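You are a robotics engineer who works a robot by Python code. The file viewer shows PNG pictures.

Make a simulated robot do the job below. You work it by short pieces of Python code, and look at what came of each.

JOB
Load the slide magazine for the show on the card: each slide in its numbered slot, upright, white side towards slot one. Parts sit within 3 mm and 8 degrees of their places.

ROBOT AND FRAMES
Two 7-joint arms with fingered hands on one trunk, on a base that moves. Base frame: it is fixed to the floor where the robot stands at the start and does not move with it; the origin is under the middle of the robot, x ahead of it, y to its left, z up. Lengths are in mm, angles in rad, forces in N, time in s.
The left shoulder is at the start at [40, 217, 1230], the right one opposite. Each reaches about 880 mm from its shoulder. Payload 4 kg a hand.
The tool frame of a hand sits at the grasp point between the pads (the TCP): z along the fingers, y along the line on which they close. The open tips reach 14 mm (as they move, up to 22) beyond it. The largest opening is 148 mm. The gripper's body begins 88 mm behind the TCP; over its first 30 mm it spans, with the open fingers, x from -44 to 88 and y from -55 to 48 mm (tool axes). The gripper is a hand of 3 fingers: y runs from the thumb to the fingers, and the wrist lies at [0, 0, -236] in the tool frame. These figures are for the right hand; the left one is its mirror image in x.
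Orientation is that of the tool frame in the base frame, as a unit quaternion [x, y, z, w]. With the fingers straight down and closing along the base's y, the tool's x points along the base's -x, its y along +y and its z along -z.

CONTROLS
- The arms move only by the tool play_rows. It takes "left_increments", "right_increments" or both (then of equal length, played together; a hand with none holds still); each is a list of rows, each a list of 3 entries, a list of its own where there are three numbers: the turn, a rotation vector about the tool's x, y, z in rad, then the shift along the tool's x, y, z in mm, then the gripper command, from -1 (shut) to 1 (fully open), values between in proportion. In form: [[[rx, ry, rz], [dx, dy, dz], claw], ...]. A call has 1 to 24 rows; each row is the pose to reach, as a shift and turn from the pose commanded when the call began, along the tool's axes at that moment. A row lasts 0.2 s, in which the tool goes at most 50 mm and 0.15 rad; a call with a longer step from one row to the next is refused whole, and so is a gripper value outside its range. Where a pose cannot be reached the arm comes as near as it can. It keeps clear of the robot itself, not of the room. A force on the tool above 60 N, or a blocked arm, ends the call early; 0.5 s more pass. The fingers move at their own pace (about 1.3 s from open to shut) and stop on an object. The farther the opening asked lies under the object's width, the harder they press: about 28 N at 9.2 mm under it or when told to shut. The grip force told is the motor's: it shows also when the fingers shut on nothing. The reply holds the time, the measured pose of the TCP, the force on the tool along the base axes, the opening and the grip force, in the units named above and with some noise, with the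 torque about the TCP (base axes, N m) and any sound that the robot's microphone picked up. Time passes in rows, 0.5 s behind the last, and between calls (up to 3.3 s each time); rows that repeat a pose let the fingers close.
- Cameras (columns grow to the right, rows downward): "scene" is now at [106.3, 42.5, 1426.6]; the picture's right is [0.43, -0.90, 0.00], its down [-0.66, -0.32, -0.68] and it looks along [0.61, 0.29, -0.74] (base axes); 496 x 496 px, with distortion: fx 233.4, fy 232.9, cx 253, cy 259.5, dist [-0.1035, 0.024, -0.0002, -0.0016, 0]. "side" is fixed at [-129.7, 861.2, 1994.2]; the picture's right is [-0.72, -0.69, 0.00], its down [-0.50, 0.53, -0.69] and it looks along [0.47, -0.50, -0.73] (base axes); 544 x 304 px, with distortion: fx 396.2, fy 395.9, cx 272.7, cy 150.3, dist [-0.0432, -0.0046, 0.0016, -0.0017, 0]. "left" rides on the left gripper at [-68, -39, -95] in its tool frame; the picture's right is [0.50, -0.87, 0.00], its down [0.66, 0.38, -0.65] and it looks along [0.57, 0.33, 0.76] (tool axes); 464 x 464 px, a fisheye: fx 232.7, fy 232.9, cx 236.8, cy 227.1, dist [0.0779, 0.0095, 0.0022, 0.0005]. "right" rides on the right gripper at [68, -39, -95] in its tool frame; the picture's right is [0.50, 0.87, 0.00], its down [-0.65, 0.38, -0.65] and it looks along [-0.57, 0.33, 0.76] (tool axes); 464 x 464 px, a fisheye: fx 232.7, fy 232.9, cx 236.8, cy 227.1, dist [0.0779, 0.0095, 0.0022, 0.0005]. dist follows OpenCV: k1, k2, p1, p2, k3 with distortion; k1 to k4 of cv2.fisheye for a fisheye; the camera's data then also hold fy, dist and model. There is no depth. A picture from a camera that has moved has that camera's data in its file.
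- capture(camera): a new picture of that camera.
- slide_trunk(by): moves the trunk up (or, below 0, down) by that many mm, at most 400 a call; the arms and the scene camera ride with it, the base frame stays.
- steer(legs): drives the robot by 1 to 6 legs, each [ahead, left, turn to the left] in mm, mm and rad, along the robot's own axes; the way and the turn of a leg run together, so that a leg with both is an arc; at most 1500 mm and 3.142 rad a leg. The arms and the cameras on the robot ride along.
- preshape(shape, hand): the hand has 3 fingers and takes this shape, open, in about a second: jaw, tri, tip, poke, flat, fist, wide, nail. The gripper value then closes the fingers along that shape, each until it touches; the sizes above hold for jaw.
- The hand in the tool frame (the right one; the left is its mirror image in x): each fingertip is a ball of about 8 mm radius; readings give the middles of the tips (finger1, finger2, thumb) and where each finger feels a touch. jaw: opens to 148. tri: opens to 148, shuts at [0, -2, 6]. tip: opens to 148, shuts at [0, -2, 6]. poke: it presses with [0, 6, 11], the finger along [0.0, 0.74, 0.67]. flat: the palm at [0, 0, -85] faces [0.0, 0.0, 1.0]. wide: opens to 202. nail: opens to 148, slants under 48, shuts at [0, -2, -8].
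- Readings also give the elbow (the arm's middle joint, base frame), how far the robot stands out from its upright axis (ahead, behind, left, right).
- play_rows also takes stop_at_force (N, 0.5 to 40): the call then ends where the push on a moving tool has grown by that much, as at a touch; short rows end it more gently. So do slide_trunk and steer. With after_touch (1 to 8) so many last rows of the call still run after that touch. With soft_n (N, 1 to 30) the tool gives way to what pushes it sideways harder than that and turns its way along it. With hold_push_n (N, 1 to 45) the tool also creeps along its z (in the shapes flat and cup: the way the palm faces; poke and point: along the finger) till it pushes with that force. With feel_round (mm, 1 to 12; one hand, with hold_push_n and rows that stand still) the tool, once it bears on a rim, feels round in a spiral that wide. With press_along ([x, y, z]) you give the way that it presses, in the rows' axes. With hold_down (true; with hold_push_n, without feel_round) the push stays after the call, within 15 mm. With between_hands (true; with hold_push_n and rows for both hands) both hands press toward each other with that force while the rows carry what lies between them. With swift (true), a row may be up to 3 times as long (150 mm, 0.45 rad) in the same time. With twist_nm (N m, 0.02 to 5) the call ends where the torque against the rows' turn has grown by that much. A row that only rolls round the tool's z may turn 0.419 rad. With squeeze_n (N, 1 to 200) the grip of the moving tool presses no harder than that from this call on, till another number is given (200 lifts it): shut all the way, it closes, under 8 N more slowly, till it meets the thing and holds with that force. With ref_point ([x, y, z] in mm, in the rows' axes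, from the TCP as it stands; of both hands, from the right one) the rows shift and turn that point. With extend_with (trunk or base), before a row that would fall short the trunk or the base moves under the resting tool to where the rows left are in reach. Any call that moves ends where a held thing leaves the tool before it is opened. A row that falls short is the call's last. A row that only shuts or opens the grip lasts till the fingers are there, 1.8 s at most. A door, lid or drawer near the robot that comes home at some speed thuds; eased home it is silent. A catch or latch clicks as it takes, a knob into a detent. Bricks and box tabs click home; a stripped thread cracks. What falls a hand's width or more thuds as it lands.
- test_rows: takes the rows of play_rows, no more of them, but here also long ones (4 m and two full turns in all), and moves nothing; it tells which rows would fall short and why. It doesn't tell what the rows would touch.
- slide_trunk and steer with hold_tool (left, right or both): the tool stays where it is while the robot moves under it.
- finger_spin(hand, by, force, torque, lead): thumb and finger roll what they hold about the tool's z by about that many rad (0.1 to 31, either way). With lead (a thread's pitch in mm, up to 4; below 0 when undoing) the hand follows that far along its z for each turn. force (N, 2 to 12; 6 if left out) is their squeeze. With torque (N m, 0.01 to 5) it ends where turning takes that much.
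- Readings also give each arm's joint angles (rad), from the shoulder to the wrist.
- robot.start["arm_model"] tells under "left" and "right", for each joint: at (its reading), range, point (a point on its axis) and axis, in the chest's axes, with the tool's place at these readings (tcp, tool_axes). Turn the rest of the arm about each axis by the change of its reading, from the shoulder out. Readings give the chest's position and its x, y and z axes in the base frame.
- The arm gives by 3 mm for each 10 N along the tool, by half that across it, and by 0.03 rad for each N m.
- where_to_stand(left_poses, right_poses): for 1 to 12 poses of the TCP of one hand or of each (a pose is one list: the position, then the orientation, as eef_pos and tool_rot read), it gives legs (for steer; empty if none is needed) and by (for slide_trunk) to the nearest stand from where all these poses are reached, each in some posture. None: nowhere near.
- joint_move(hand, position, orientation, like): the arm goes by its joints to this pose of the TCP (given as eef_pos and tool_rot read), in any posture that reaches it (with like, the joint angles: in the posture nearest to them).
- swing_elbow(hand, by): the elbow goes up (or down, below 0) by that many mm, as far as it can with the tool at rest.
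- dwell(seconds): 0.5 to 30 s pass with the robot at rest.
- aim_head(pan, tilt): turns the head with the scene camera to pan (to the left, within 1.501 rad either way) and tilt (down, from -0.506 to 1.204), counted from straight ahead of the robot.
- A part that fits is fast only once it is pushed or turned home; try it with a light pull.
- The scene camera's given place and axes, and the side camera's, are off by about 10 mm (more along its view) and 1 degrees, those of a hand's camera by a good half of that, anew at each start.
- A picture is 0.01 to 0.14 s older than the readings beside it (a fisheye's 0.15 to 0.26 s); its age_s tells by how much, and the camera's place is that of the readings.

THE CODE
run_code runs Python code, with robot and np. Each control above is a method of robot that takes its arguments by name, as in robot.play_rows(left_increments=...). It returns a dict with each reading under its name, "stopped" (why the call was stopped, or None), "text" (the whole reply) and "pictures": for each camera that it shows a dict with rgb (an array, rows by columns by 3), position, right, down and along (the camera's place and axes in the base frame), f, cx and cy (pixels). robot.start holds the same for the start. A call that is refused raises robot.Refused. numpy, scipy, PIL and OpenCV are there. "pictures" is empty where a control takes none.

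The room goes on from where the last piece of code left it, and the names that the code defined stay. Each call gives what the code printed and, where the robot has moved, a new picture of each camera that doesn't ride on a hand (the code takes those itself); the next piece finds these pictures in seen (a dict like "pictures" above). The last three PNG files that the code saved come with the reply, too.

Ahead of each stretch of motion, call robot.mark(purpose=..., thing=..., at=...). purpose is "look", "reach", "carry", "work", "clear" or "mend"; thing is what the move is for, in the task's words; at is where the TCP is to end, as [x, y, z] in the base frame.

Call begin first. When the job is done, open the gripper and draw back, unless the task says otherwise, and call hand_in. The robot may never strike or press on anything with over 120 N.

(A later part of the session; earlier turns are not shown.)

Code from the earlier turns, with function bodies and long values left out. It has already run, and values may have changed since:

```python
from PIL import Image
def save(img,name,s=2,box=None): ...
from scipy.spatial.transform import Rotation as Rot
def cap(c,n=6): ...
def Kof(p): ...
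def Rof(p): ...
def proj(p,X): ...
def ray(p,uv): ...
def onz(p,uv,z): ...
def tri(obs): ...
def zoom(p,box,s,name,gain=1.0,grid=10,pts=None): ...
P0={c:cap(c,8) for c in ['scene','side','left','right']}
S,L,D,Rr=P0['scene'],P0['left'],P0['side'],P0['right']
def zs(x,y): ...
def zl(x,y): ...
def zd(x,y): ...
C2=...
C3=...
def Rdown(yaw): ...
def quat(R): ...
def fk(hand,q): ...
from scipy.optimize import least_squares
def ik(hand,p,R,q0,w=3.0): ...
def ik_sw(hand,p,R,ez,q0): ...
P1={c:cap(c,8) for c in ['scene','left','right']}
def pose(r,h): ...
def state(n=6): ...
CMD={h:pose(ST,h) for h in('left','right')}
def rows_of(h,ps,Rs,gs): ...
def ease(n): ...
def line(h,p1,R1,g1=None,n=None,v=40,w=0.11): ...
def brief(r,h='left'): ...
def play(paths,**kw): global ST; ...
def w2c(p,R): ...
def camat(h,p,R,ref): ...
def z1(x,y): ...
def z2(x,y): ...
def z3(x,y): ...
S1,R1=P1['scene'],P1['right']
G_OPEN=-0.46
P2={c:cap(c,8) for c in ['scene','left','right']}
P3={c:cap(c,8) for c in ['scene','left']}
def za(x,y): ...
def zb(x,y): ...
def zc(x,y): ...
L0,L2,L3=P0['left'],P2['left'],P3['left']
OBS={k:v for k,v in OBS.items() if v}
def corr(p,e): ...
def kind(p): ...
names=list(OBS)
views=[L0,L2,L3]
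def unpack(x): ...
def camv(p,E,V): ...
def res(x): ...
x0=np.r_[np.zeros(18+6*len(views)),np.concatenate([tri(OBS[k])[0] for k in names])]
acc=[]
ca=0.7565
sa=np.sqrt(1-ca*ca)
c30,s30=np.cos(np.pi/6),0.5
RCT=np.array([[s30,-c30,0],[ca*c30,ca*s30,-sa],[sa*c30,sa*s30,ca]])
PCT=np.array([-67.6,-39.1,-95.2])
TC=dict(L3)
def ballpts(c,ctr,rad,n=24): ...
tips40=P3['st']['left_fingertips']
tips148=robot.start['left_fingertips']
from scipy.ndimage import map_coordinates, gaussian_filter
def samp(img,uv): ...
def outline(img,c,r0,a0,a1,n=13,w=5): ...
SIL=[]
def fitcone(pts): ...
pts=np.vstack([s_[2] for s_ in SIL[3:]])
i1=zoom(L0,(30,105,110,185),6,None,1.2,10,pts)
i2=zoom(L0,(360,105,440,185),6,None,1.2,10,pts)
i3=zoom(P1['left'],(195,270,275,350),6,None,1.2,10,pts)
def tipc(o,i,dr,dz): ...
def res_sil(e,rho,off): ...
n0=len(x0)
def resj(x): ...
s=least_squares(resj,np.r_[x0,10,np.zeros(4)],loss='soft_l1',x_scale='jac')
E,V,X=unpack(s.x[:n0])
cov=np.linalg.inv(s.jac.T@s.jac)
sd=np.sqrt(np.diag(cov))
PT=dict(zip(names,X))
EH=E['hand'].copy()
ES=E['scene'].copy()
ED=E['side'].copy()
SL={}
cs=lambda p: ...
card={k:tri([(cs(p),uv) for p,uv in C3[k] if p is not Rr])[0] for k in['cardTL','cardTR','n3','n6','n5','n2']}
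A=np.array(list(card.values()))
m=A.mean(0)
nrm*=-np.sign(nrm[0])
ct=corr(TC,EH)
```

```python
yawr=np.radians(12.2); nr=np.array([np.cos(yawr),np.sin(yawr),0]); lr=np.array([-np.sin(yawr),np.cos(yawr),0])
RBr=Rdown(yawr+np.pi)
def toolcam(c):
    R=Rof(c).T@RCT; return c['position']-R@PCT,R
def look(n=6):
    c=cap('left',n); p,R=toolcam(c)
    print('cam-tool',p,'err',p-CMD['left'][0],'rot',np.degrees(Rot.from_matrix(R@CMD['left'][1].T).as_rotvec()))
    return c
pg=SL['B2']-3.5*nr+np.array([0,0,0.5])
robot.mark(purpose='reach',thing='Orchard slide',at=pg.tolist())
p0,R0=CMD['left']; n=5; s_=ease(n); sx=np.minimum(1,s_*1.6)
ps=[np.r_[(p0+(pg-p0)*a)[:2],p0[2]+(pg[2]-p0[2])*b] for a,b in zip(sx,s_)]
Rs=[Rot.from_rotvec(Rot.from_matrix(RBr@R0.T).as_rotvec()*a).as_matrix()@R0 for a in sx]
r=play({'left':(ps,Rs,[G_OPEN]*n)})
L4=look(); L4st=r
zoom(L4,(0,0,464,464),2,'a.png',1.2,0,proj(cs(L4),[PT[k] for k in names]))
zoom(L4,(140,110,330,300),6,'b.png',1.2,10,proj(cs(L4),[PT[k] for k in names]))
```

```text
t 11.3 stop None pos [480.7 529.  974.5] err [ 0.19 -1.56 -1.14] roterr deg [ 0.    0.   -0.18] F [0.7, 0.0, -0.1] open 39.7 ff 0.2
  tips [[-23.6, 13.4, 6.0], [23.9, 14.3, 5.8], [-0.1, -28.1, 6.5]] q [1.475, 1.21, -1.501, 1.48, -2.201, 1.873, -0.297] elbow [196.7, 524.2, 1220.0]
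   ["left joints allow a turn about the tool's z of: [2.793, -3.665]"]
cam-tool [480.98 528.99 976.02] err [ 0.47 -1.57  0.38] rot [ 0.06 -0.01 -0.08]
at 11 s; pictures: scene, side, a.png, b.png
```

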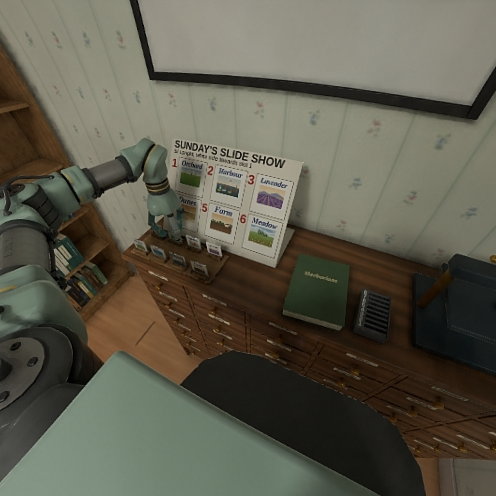

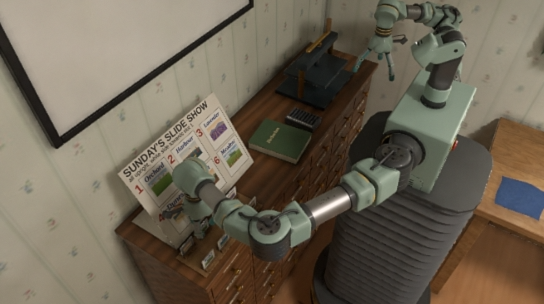

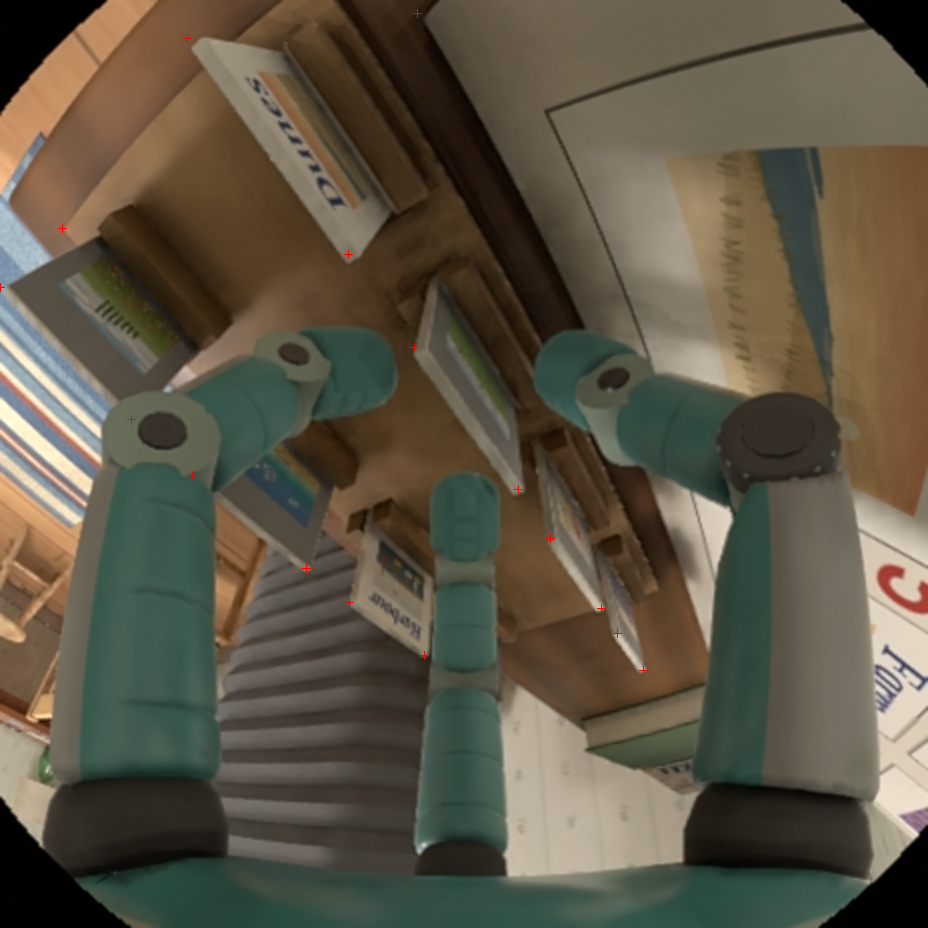

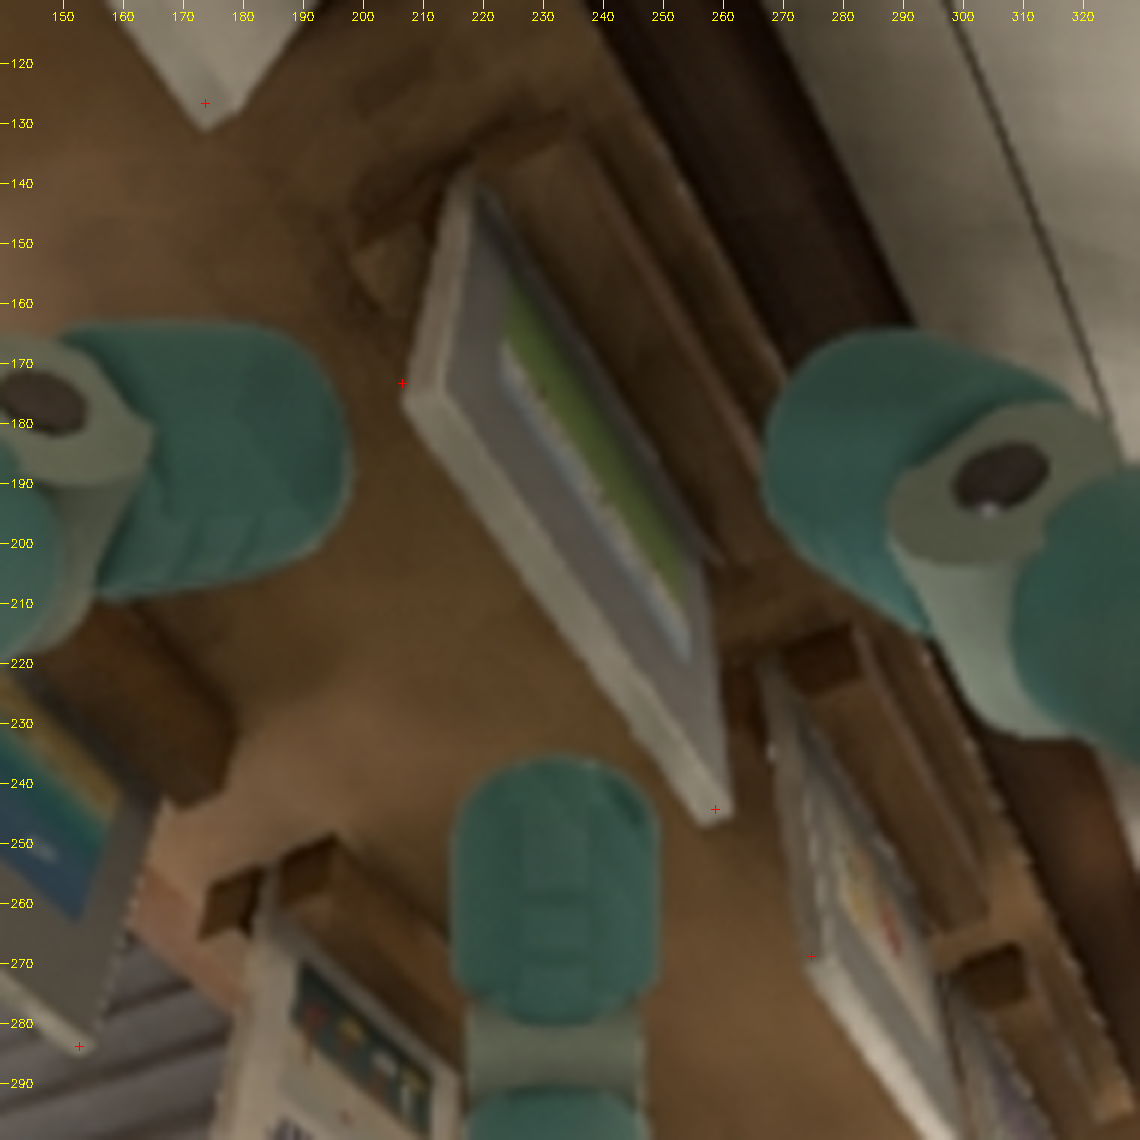

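```python
zoom(L4,(0,5,230,205),5,'a.png',1.3,10)
zoom(L4,(130,230,340,350),6,'b.png',1.3,10)
```

```text
at 11 s; pictures: a.png, b.png
```

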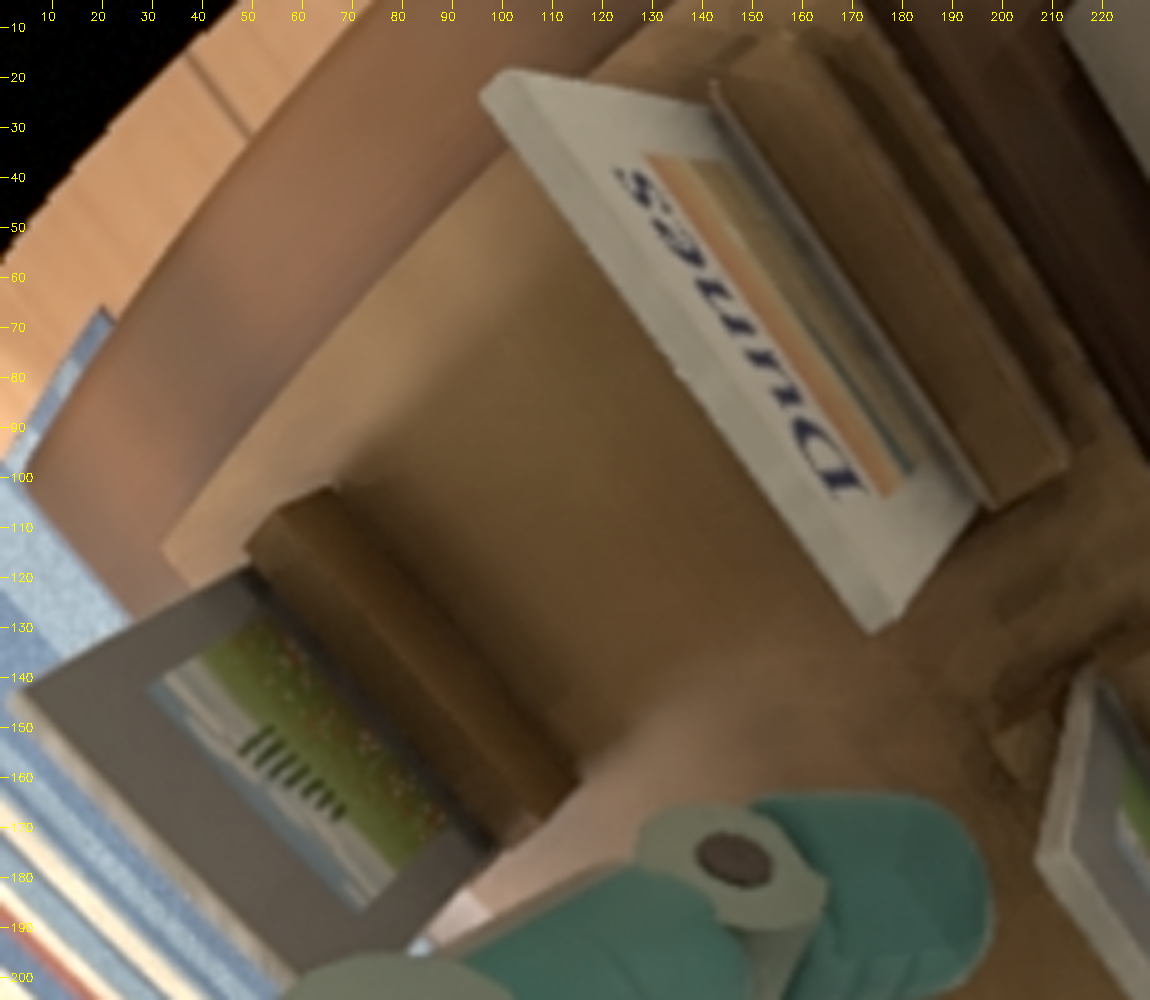

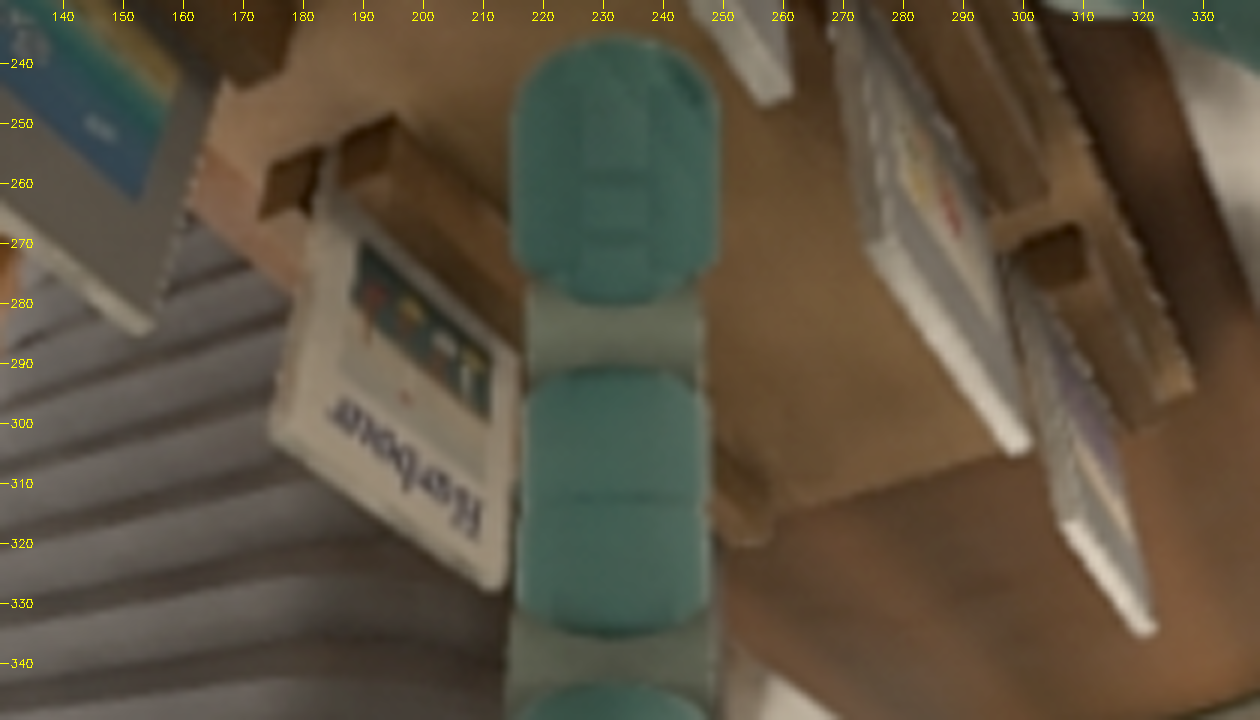

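```python
def za(x,y): return (x/5-.5,5+y/5-.5)
def zb(x,y): return (130+x/6-.5,230+y/6-.5)
def zc(x,y): return (140+x/6-.5,110+y/6-.5)
add={'B1L':za(492,83),'B1R':za(886,624),'B2L':zc(421,396),'B2R':zc(718,823),'F1L':za(12,698),'F2R':zb(147,331),'F3L':zb(277,430),'F3R':zb(496,589),
'B3L':zb(876,240),'B3R':zb(1021,452),'B4L':zb(1070,523),'B4R':zb(1148,633),'rackFL':za(160,546),'cardBL':(424/2-.5,18/2-.5)}
for k,uv in add.items(): OBS[k].append((L4,uv))
views=[L0,L2,L3,L4]
def res(x):
    E,V,X=unpack(x); out=[]; cache={}
    for i,k in enumerate(names):
        for p,uv in OBS[k]:
            if id(p) not in cache: cache[id(p)]=camv(p,E,V)
            out+=list((proj(cache[id(p)],X[i])[0]-uv)/0.5)
    out+=list(E['hand']/np.r_[4,4,8,[.007]*3])+list(E['scene']/np.r_[6,6,12,[.012]*3])+list(E['side']/np.r_[6,6,12,[.012]*3])
    out+=list((V/np.r_[[.9]*3,[.002]*3]).ravel())
    zs_=[X[i][2] for i,k in enumerate(names) if k[0] in'BF']
    out+=list((np.array(zs_)-np.mean(zs_))/0.2)
    P_=dict(zip(names,X))
    out+=[(np.linalg.norm(P_[k+'L']-P_[k+'R'])-50)/0.4 for k in SL if k+'L' in P_]
    return np.array(out)
x0=np.r_[EH,ES,ED,np.zeros(6*len(views)),np.concatenate([PT[k] for k in names])]; n0=len(x0)
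s=least_squares(resj,np.r_[x0,10,np.zeros(4)],loss='soft_l1',x_scale='jac'); E,V,X=unpack(s.x[:n0])
cov=np.linalg.inv(s.jac.T@s.jac); sd=np.sqrt(np.diag(cov))
for k in E: print(k,E[k][:3],np.degrees(E[k][3:]))
print('sd hand',sd[:3],np.degrees(sd[3:6]),'tip',s.x[n0:],sd[n0:]); print(V[:,:3],np.degrees(V[:,3:]))
PT=dict(zip(names,X)); EH=E['hand'].copy(); ES=E['scene'].copy(); ED=E['side'].copy()
for k in ['B1','B2','B3','B4','F1','F2','F3']:
    d=PT[k+'L']-PT[k+'R']; SL[k]=(PT[k+'L']+PT[k+'R'])/2; print(k,SL[k],np.linalg.norm(d),np.degrees(np.arctan2(d[1],d[0]))-90)
c4=camv(L4,E,V); print([np.round(proj(c4,PT[k])[0]-uv,1).tolist() for k,uv in add.items()])
ct=corr(TC,EH)
def intool(c,X): return ct['position']+Rof(ct).T@(Rof(c)@(np.array(X)-c['position']))
print('slide corners in tool',intool(c4,PT['B2L']),intool(c4,PT['B2R']))
```

```text
hand [2.18 0.01 8.93] [ 0.16 -0.22  0.44]
scene [  0.1    2.07 -16.42] [ 0.17  0.4  -0.09]
side [-0.55 -1.08 -4.28] [-0.28  0.05  0.23]
sd hand [0.42 1.38 2.07] [0.13 0.17 0.1 ] tip [10.34  3.31  0.82  3.08 -0.96] [0.17 0.42 2.08 1.04 2.08]
[[ 0.62  0.12 -0.  ]
 [-0.68 -0.22 -0.01]
 [ 0.58  0.57  0.53]
 [-0.46 -0.55 -0.53]] [[ 0.    0.01  0.01]
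 [-0.01  0.01  0.02]
 [ 0.09  0.07 -0.33]
 [-0.01 -0.1   0.1 ]]
B1 [468.99 603.31 974.65] 49.93199496238946 12.254581907856519
B2 [484.4  530.86 974.78] 49.95807518876454 11.981178244684017
B3 [499.46 458.39 974.71] 50.074085336943064 11.953193174766383
B4 [514.62 385.98 974.71] 49.88578200646539 11.903803139304515
F1 [390.73 586.9  974.78] 49.64821164216726 12.782932473623546
F2 [406.02 514.56 974.74] 50.14050134114544 12.073805055236136
F3 [420.75 441.82 974.65] 50.01608336168945 11.899889897914235
[[-0.2, -0.0], [0.0, 0.0], [-0.2, 0.0], [0.3, -0.4], [-0.2, -0.1], [0.0, -0.1], [-0.2, 0.1], [0.0, -0.2], [0.0, 0.3], [0.1, -0.2], [0.1, -0.0], [0.1, 0.2], [0.6, 0.2], [-0.2, 0.1]]
slide corners in tool [-25.28  -3.72   1.31] [24.67 -3.47  1.23]
at 11 s; pictures: none, as the robot has not moved
```

```python
p0,R0=CMD['left']; pg=p0+np.array([0,0,-1.5])
r=play({'left':([pg,pg,pg],[R0]*3,[-0.75,-1,-1])},squeeze_n=8)
L5=look(); L5st=r
zoom(L5,(140,110,330,300),6,'b.png',1.2,10)
```

```text
t 13.5 stop None pos [480.3 529.3 973.7] err [-0.21 -1.26 -0.44] roterr deg [ 0.    0.   -0.18] F [1.7, -0.4, 0.1] open 3.5 ff 7.7
  tips [[-6.1, 4.7, 5.9], [5.5, 5.9, 5.4], [-0.8, -9.5, 5.8]] q [1.471, 1.208, -1.501, 1.48, -2.201, 1.869, -0.295] elbow [196.7, 524.2, 1220.0]
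   ['left_mean force: [0.06, 0.15, 0.25]', 'left_touch: [[-2.6, 1.4, 6.0], [3.0, 1.7, 5.4], [-0.4, -5.6, 6.2]]', "left joints allow a turn about the tool's z of: [2.793, -3.665]"]
cam-tool [479.84 527.99 973.31] err [-0.67 -2.57 -0.83] rot [-0.    0.02 -0.07]
at 14 s; pictures: scene, side, b.png
```

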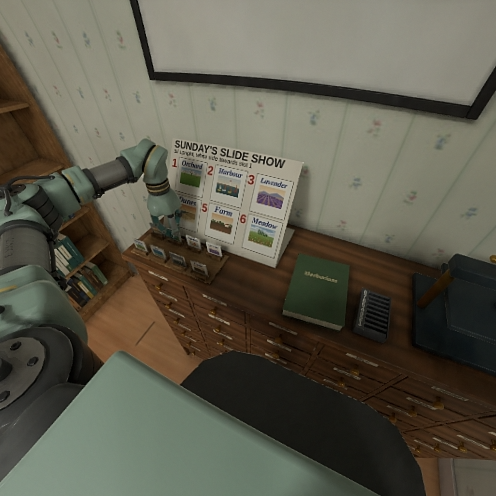

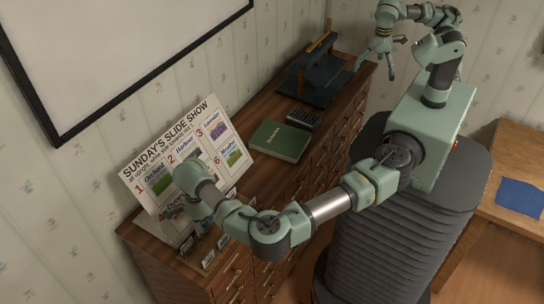

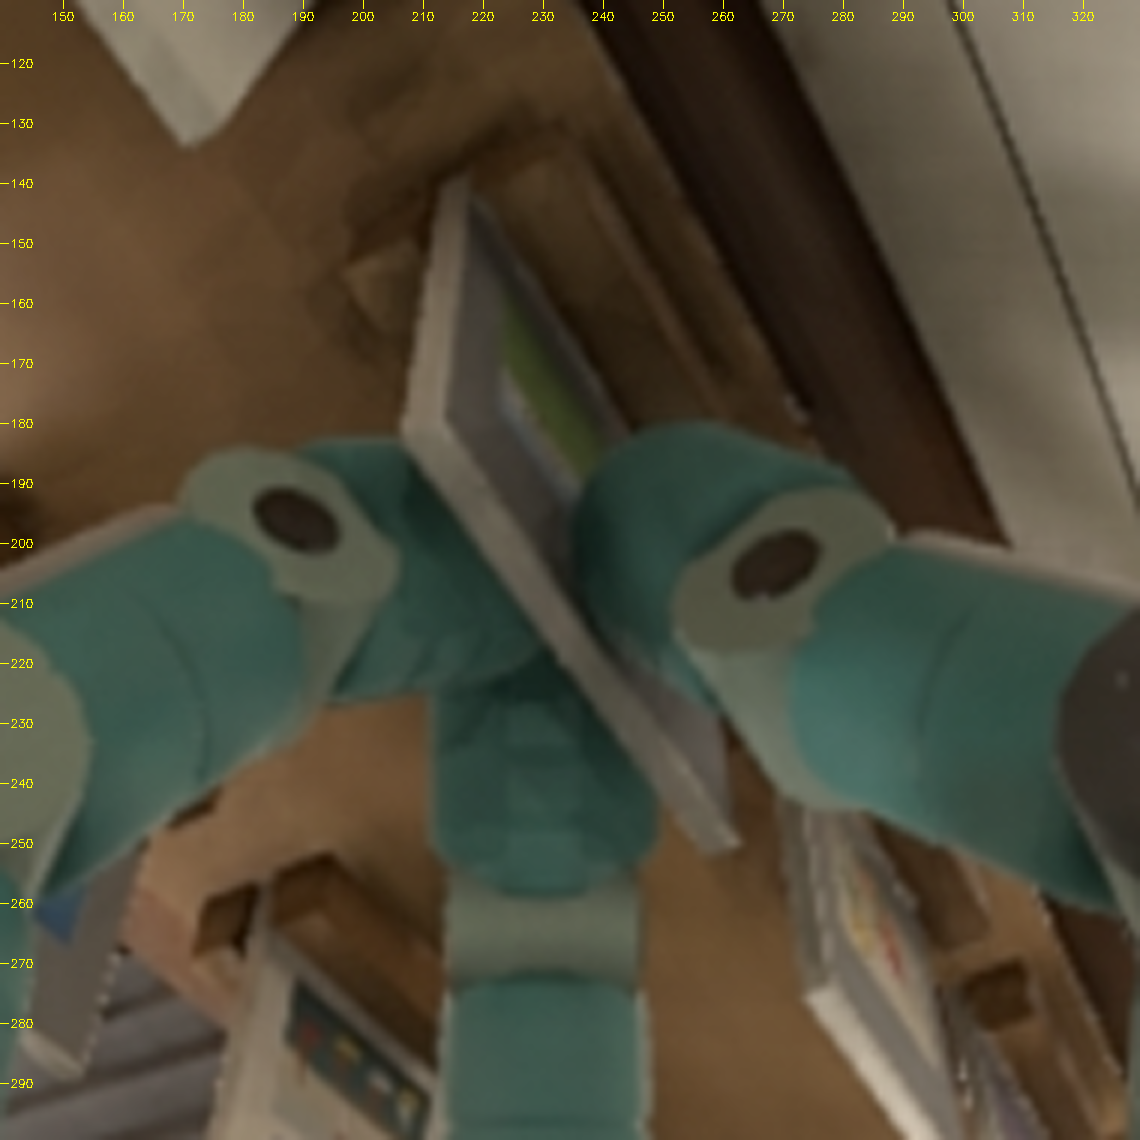

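```python
def z1(x,y): return (340+x/6-.5,220+y/6-.5)
C2b={'nearleft_top':[(S1,z1(107,640))],'farleft_top':[(S1,z1(147,403))],'farright_top':[(S1,z1(320,463))],'nearright_top':[(S1,z1(303,702))],'nearleft_bot':[(S1,z1(82,665))],'one':[(S1,z1(130,627))],'eight':[(S1,z1(163,427))]}
for k,o in C2.items(): print(k,*tri([(cs(p),uv) for p,uv in o+C2b[k] if p is not Rr]))
def smooth_path(h,wps,R1,g,vmax=44,v0=7,v1=8,acc=9,rad=35,wmax=0.135,rot_span=(0.1,0.9)):
    p0,R0=CMD[h]; W=[p0]+[np.array(w,float) for w in wps]; pts=[W[0]]
    for i in range(1,len(W)-1):
        a,b,c=W[i-1],W[i],W[i+1]; rr=rad[i-1] if hasattr(rad,'__len__') else rad
        la=np.linalg.norm(pts[-1]-b); lc=np.linalg.norm(c-b)
        ra=min(rr[0] if hasattr(rr,'__len__') else rr,la); rc=min(rr[1] if hasattr(rr,'__len__') else rr,lc*(1 if i==len(W)-2 else .5))
        A=b+(a-b)/np.linalg.norm(a-b)*ra; C_=b+(c-b)/lc*rc
        pts+=[(1-t)**2*A+2*t*(1-t)*b+t*t*C_ for t in np.linspace(0,1,30)]
    pts.append(W[-1]); pts=np.array(pts); sa_=np.r_[0,np.cumsum(np.linalg.norm(np.diff(pts,axis=0),axis=1))]; Lt=sa_[-1]
    rv=Rot.from_matrix(R1@R0.T).as_rotvec() if np.ndim(R1)==2 else np.array(R1)
    for n in range(2,80):
        k=np.arange(n); v=np.minimum(np.minimum(v0+acc*k,v1+acc*(n-1-k)),vmax)
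        if v.sum()<Lt: continue
        sk=np.cumsum(v)/v.sum()*Lt
        u=np.clip(((k+1)/n-rot_span[0])/(rot_span[1]-rot_span[0]),0,1); u=0.75*u+0.25*(3*u*u-2*u**3)
        if np.max(np.diff(np.r_[0,u]))*np.linalg.norm(rv)<=wmax: break
    ps=[np.array([np.interp(s_,sa_,pts[:,j]) for j in range(3)]) for s_ in sk]
    Rs=[Rot.from_rotvec(rv*t).as_matrix()@R0 for t in u]
    return ps,Rs,[g]*n
yawm=np.radians(10.5); RBm=Rdown(yawm+np.pi)
p0=CMD['left'][0]
pmid=np.array([528,-10,1045.])
pp=smooth_path('left',[p0+[0,0,82],pmid],RBm,-1,rad=[(40,60)])
print(len(pp[0])); print(np.array(pp[0]))
print(robot.test_rows(left_increments=rows_of('left',*pp))['text'])
```

```text
nearleft_top [522.71 -47.28 949.28] [array([ 1.3, -1.4]), array([1., 2.]), array([ 0.6, -1.7])]
farleft_top [644.72 -24.43 945.48] [array([ 0.5, -1.1]), array([0.5, 1.6]), array([ 1. , -0.7])]
farright_top [659.2  -97.71 945.35] [array([ 0.6, -0.4]), array([0.4, 1.3]), array([ 0.7, -1.2])]
nearright_top [ 538.71 -121.44  947.25] [array([ 0.9, -1.8]), array([0.5, 1.4]), array([ 0.6, -0.1])]
nearleft_bot [520.58 -46.8  927.33] [array([ 0.4, -1.4]), array([0.9, 1.6]), array([ 1.2, -1. ])]
one [535.81 -54.08 944.11] [array([ 0.9, -1.2]), array([0.8, 1.6]), array([ 0.7, -1.2])]
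eight [641.2  -33.79 942.72] [array([ 0.6, -0.5]), array([0.6, 1.6]), array([ 1. , -1.6])]
18
[[ 480.51  530.56  981.13]
 [ 480.51  530.56  997.11]
 [ 480.54  530.19 1022.06]
 [ 482.21  511.22 1048.29]
 [ 485.89  469.35 1054.88]
 [ 489.73  425.59 1053.98]
 [ 493.57  381.84 1053.08]
 [ 497.42  338.08 1052.18]
 [ 501.26  294.32 1051.27]
 [ 505.11  250.56 1050.37]
 [ 508.95  206.8  1049.47]
 [ 512.8   163.04 1048.57]
 [ 516.64  119.29 1047.67]
 [ 520.49   75.53 1046.76]
 [ 523.54   40.72 1046.05]
 [ 525.82   14.86 1045.51]
 [ 527.3    -2.04 1045.16]
 [ 528.    -10.   1045.  ]]
every row is in reach
left fingertips at the last pose, as now bent (base frame): [[523.0, -5.0, 1040.0], [524.0, -17.0, 1040.0], [538.0, -8.0, 1039.0]]
at 14 s; pictures: scene, side
```

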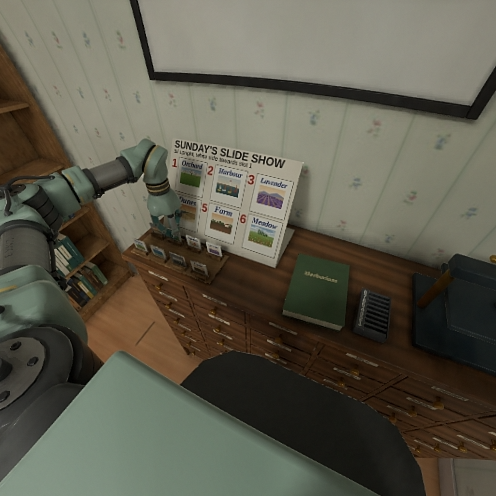

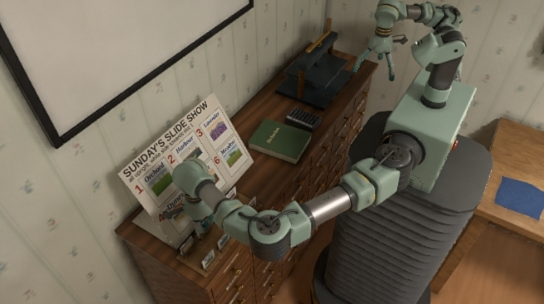

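```python
ph=np.array([537,-83,1040.])
robot.mark(purpose='carry',thing='Orchard slide to slot 1',at=[537,-83,980])
pp=smooth_path('left',[p0+[0,0,82],ph],RBm,-1,rad=[(40,60)])
print(len(pp[0]),robot.test_rows(left_increments=rows_of('left',*pp))['text'])
r=play({'left':pp})
L6=look(8); L6st=r; L6cmd=CMD['left']
zoom(L6,(0,0,464,464),2,'a.png',1.2,0)
zoom(L6,(170,20,380,260),5,'b.png',1.5,10)
R6=cap('right',8); zoom(R6,(220,200,360,330),7,'c.png',1.6,10)
```

```text
20 every row is in reach
left fingertips at the last pose, as now bent (base frame): [[532.0, -78.0, 1035.0], [533.0, -90.0, 1035.0], [547.0, -81.0, 1034.0]]
t 16.0 stop stopped in row 10 (left hand): the held thing left the tool; the commanded pose is now the measured one pos [ 499.1  335.7 1049. ] err [-37.9 418.7   9. ] roterr deg [0.31 0.19 1.11] F [-0.2, 0.0, 0.4] open 0.0 ff 7.9
  tips [[-6.1, 3.7, 6.8], [7.1, 3.7, 7.1], [0.3, -8.1, 7.1]] q [1.642, 0.99, -1.468, 1.895, -2.215, 2.124, 0.204] elbow [269.5, 492.9, 1244.6]
   ["left joints allow a turn about the tool's z of: [3.316, -3.142]", 'heard: thud', 'stopped in row 10 (left hand): the held thing left the tool; the commanded pose is now the measured one']
cam-tool [ 497.75  335.95 1049.52] err [-1.35  0.25  0.52] rot [-0.25  0.01  0.05]
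at 16 s; pictures: scene, side, a.png, b.png, c.png
```

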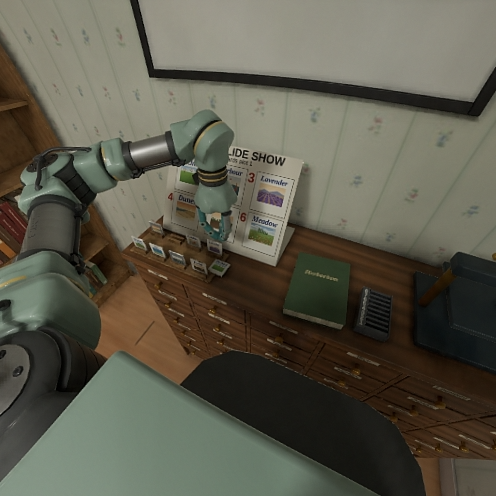

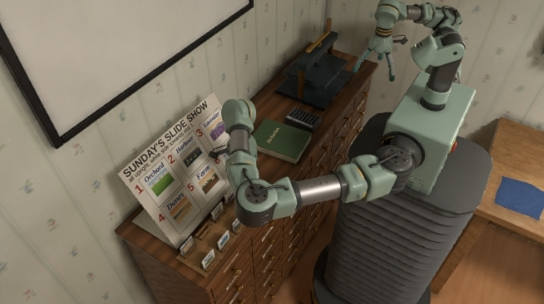

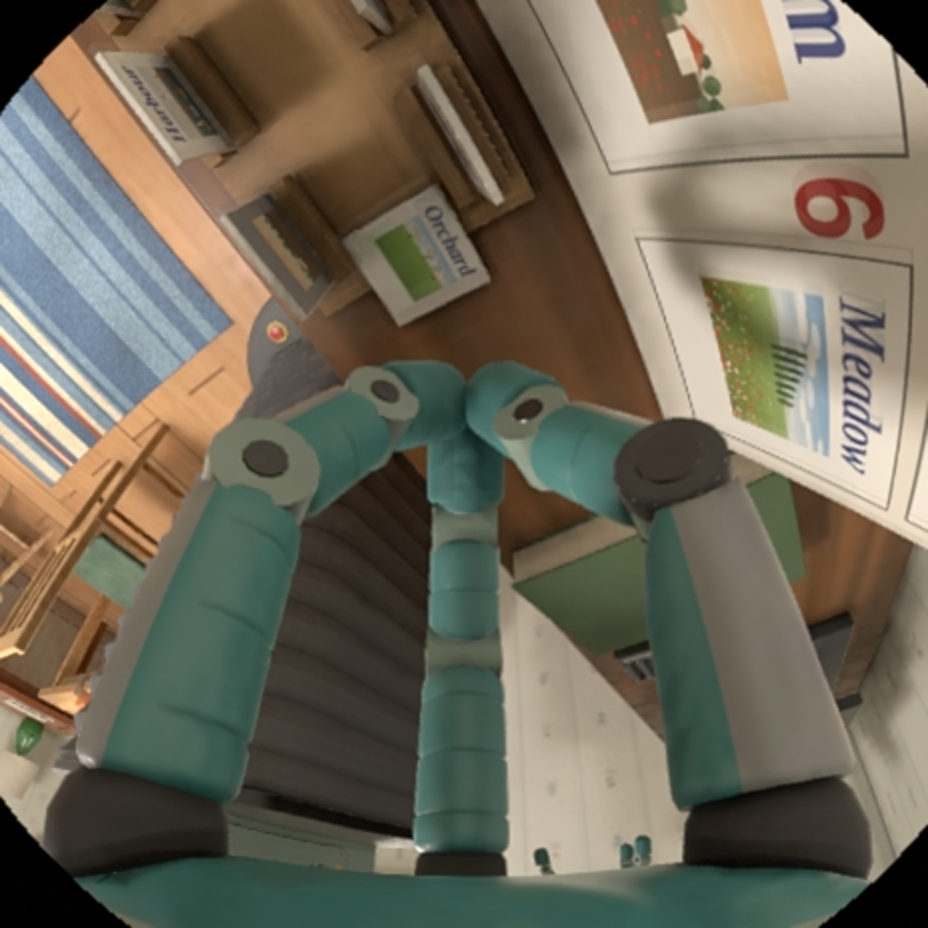

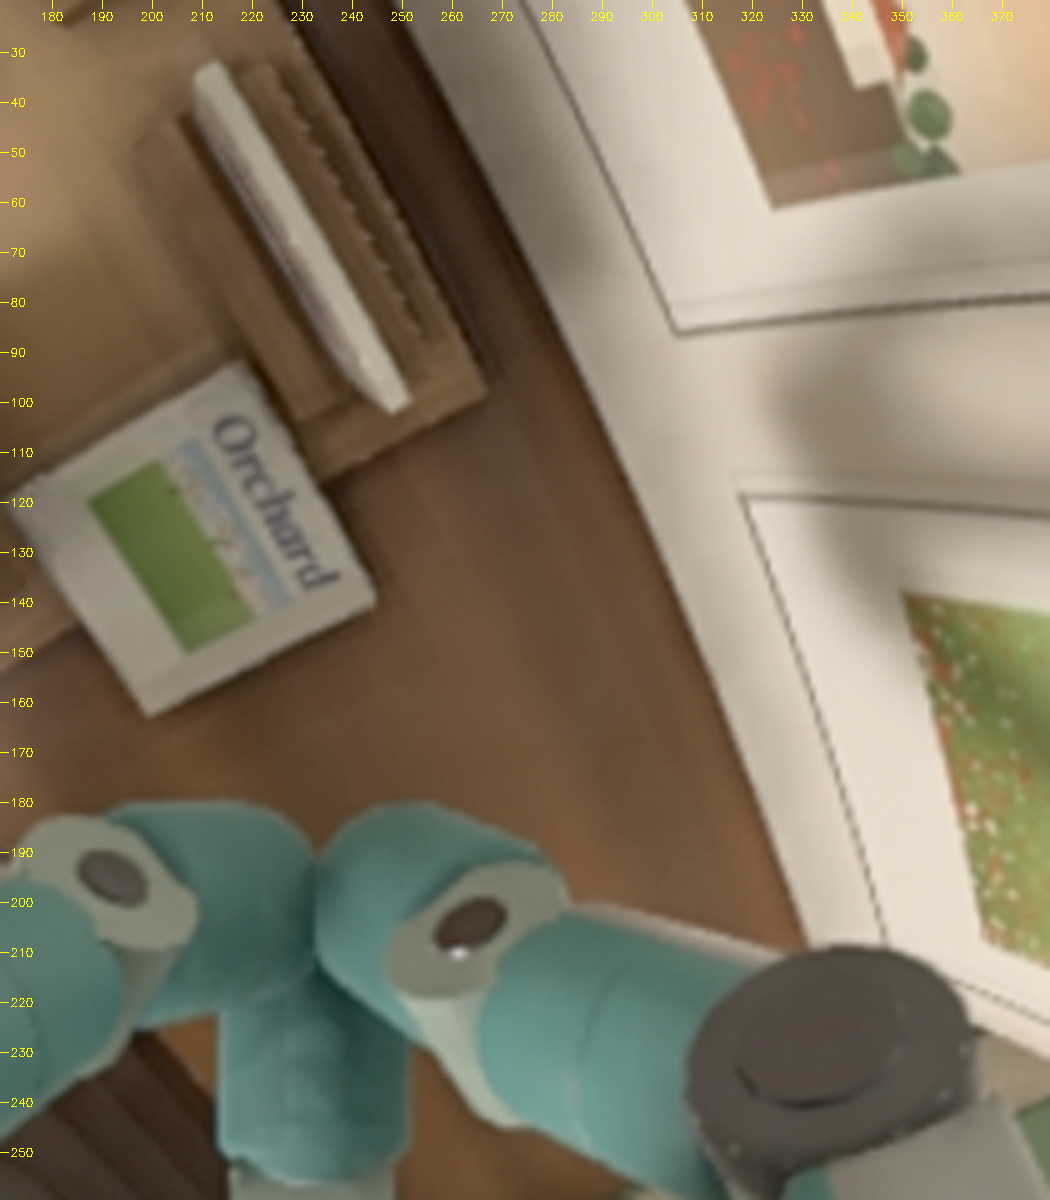

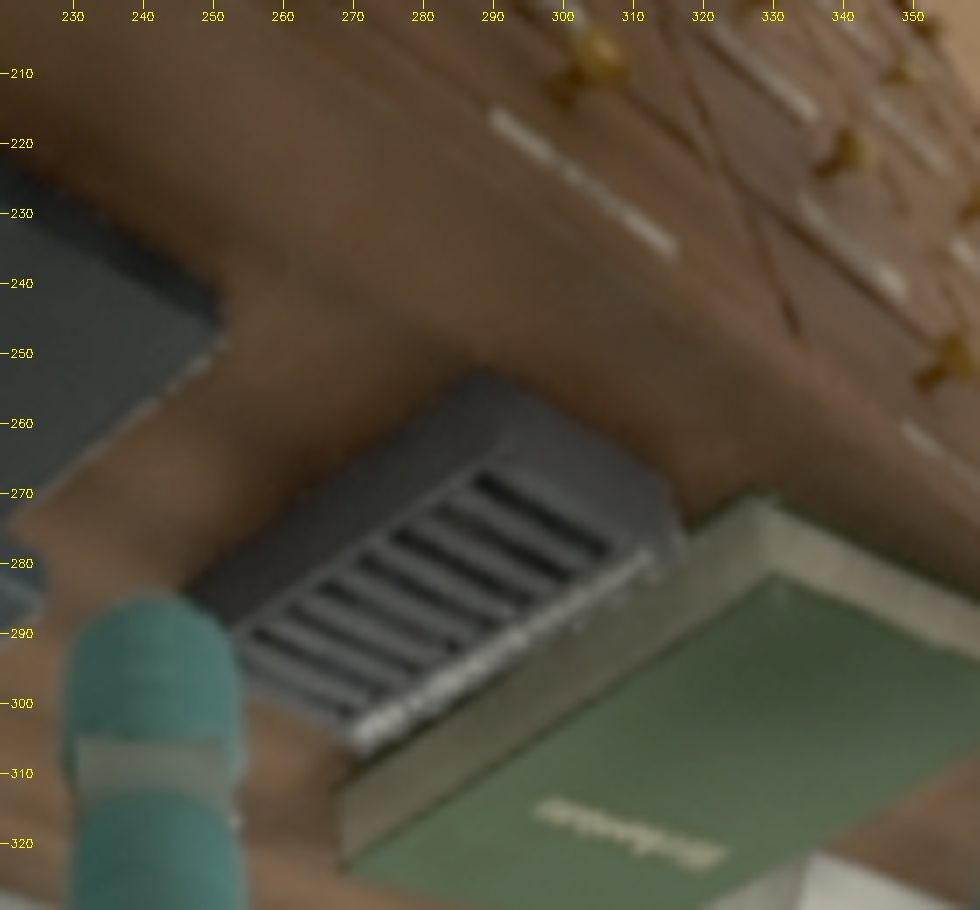

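```python
c6=cs(L6)
SL['F4']=SL['F3']+(SL['B4']-SL['B3'])
allc=np.array([SL[k]+s_*25*lr for k in ['B3','B4','F2','F3','F4'] for s_ in(1,-1)])
zoom(L6,(30,0,290,200),5,'a.png',1.4,10,proj(c6,allc))
S6=cap('scene',8)
zoom(S6,(115,200,305,330),7,'b.png',1.4,10,proj(cs(S6),allc))
for nm,uv in [('distal closed',(268.5,203.5)),('middle closed',(338,233))]:
    d=ray(ct,uv); print(nm,ct['position']+d*(-11-ct['position'][0])/d[0])
```

```text
distal closed [-11.   -23.26 -15.79]
middle closed [-11.   -41.98 -42.64]
at 16 s; pictures: a.png, b.png
```

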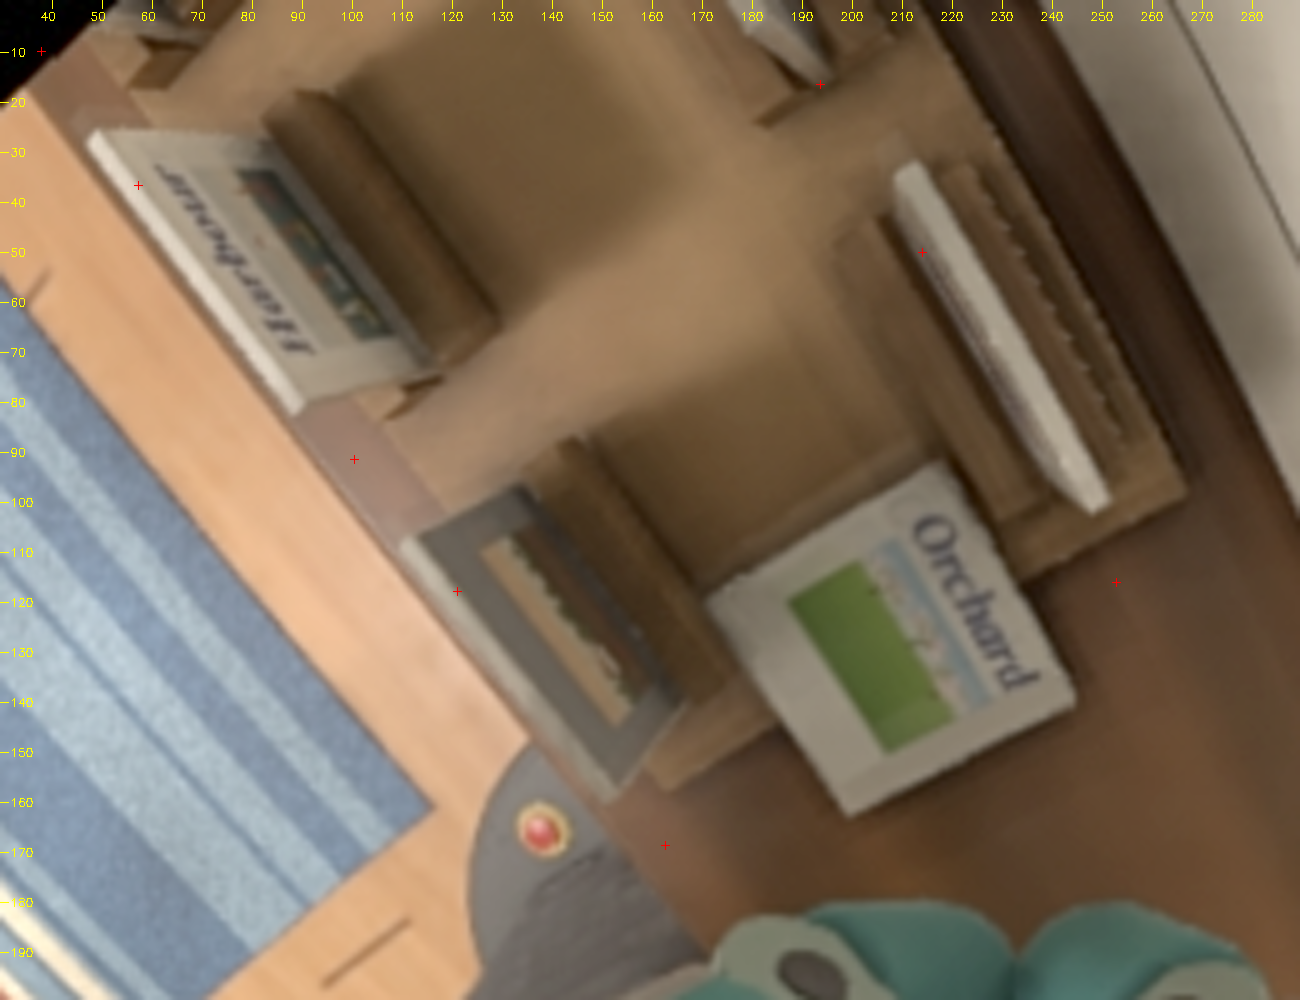

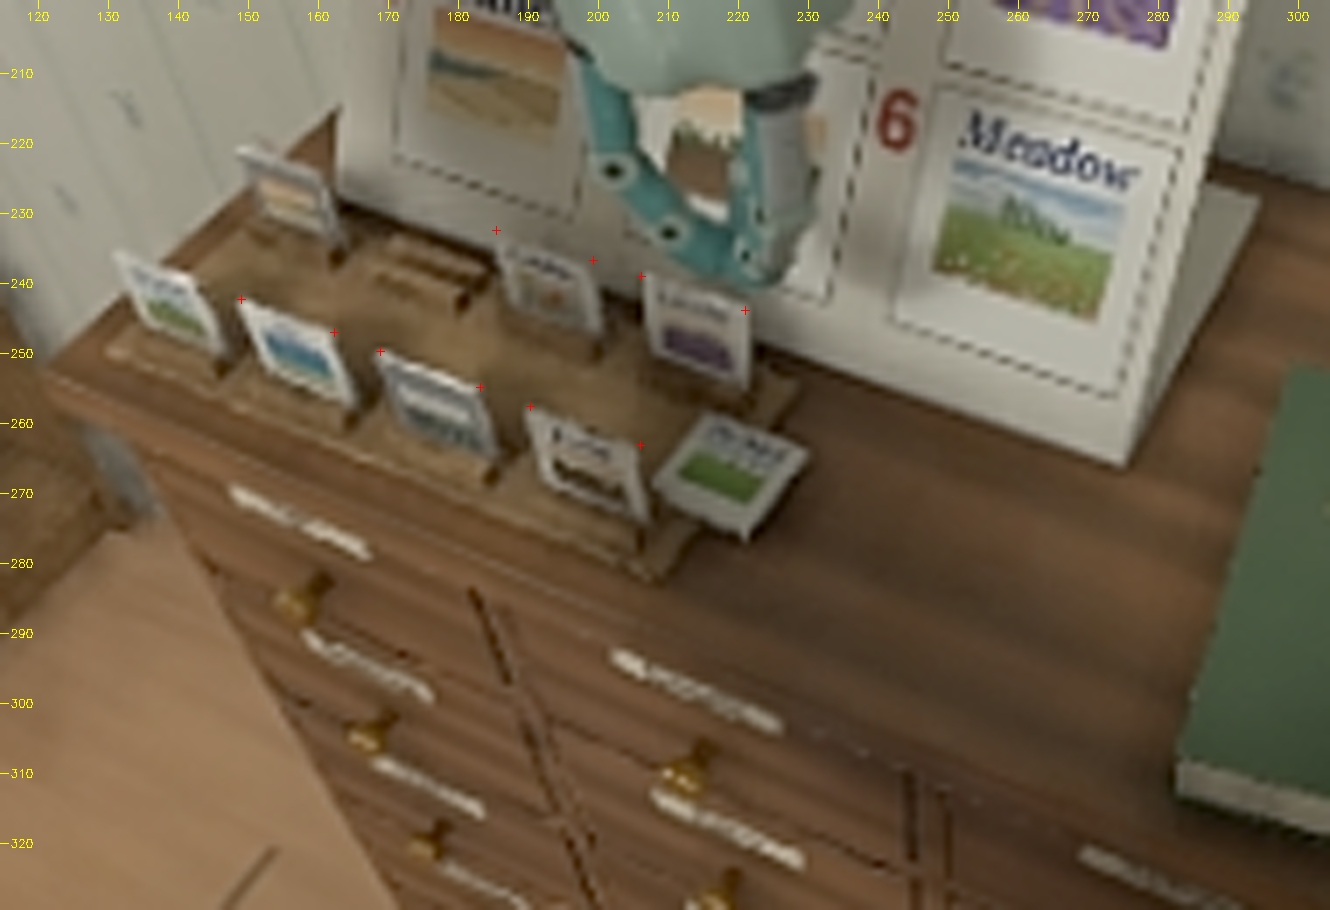

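```python
r=robot.capture(camera='left'); print(r['text'],r['taken'],r['pictures']['left']['position'],r['pictures']['left']['age_s'],L6['position'],L6['age_s'])
L7=look(8); c7=cs(L7)
zoom(L7,(30,0,290,200),5,'a.png',1.4,10,proj(c7,allc))
print(np.abs(L7['rgb'].astype(int)-L6['rgb']).mean())
```

```text
taken  [ 522.5  410.1 1144.7] 0.23 [ 522.73  409.97 1144.7 ] 0.23
cam-tool [ 497.53  336.06 1049.53] err [-1.57  0.36  0.53] rot [-0.27  0.    0.04]
0.8756409780023782
at 16 s; pictures: a.png
```

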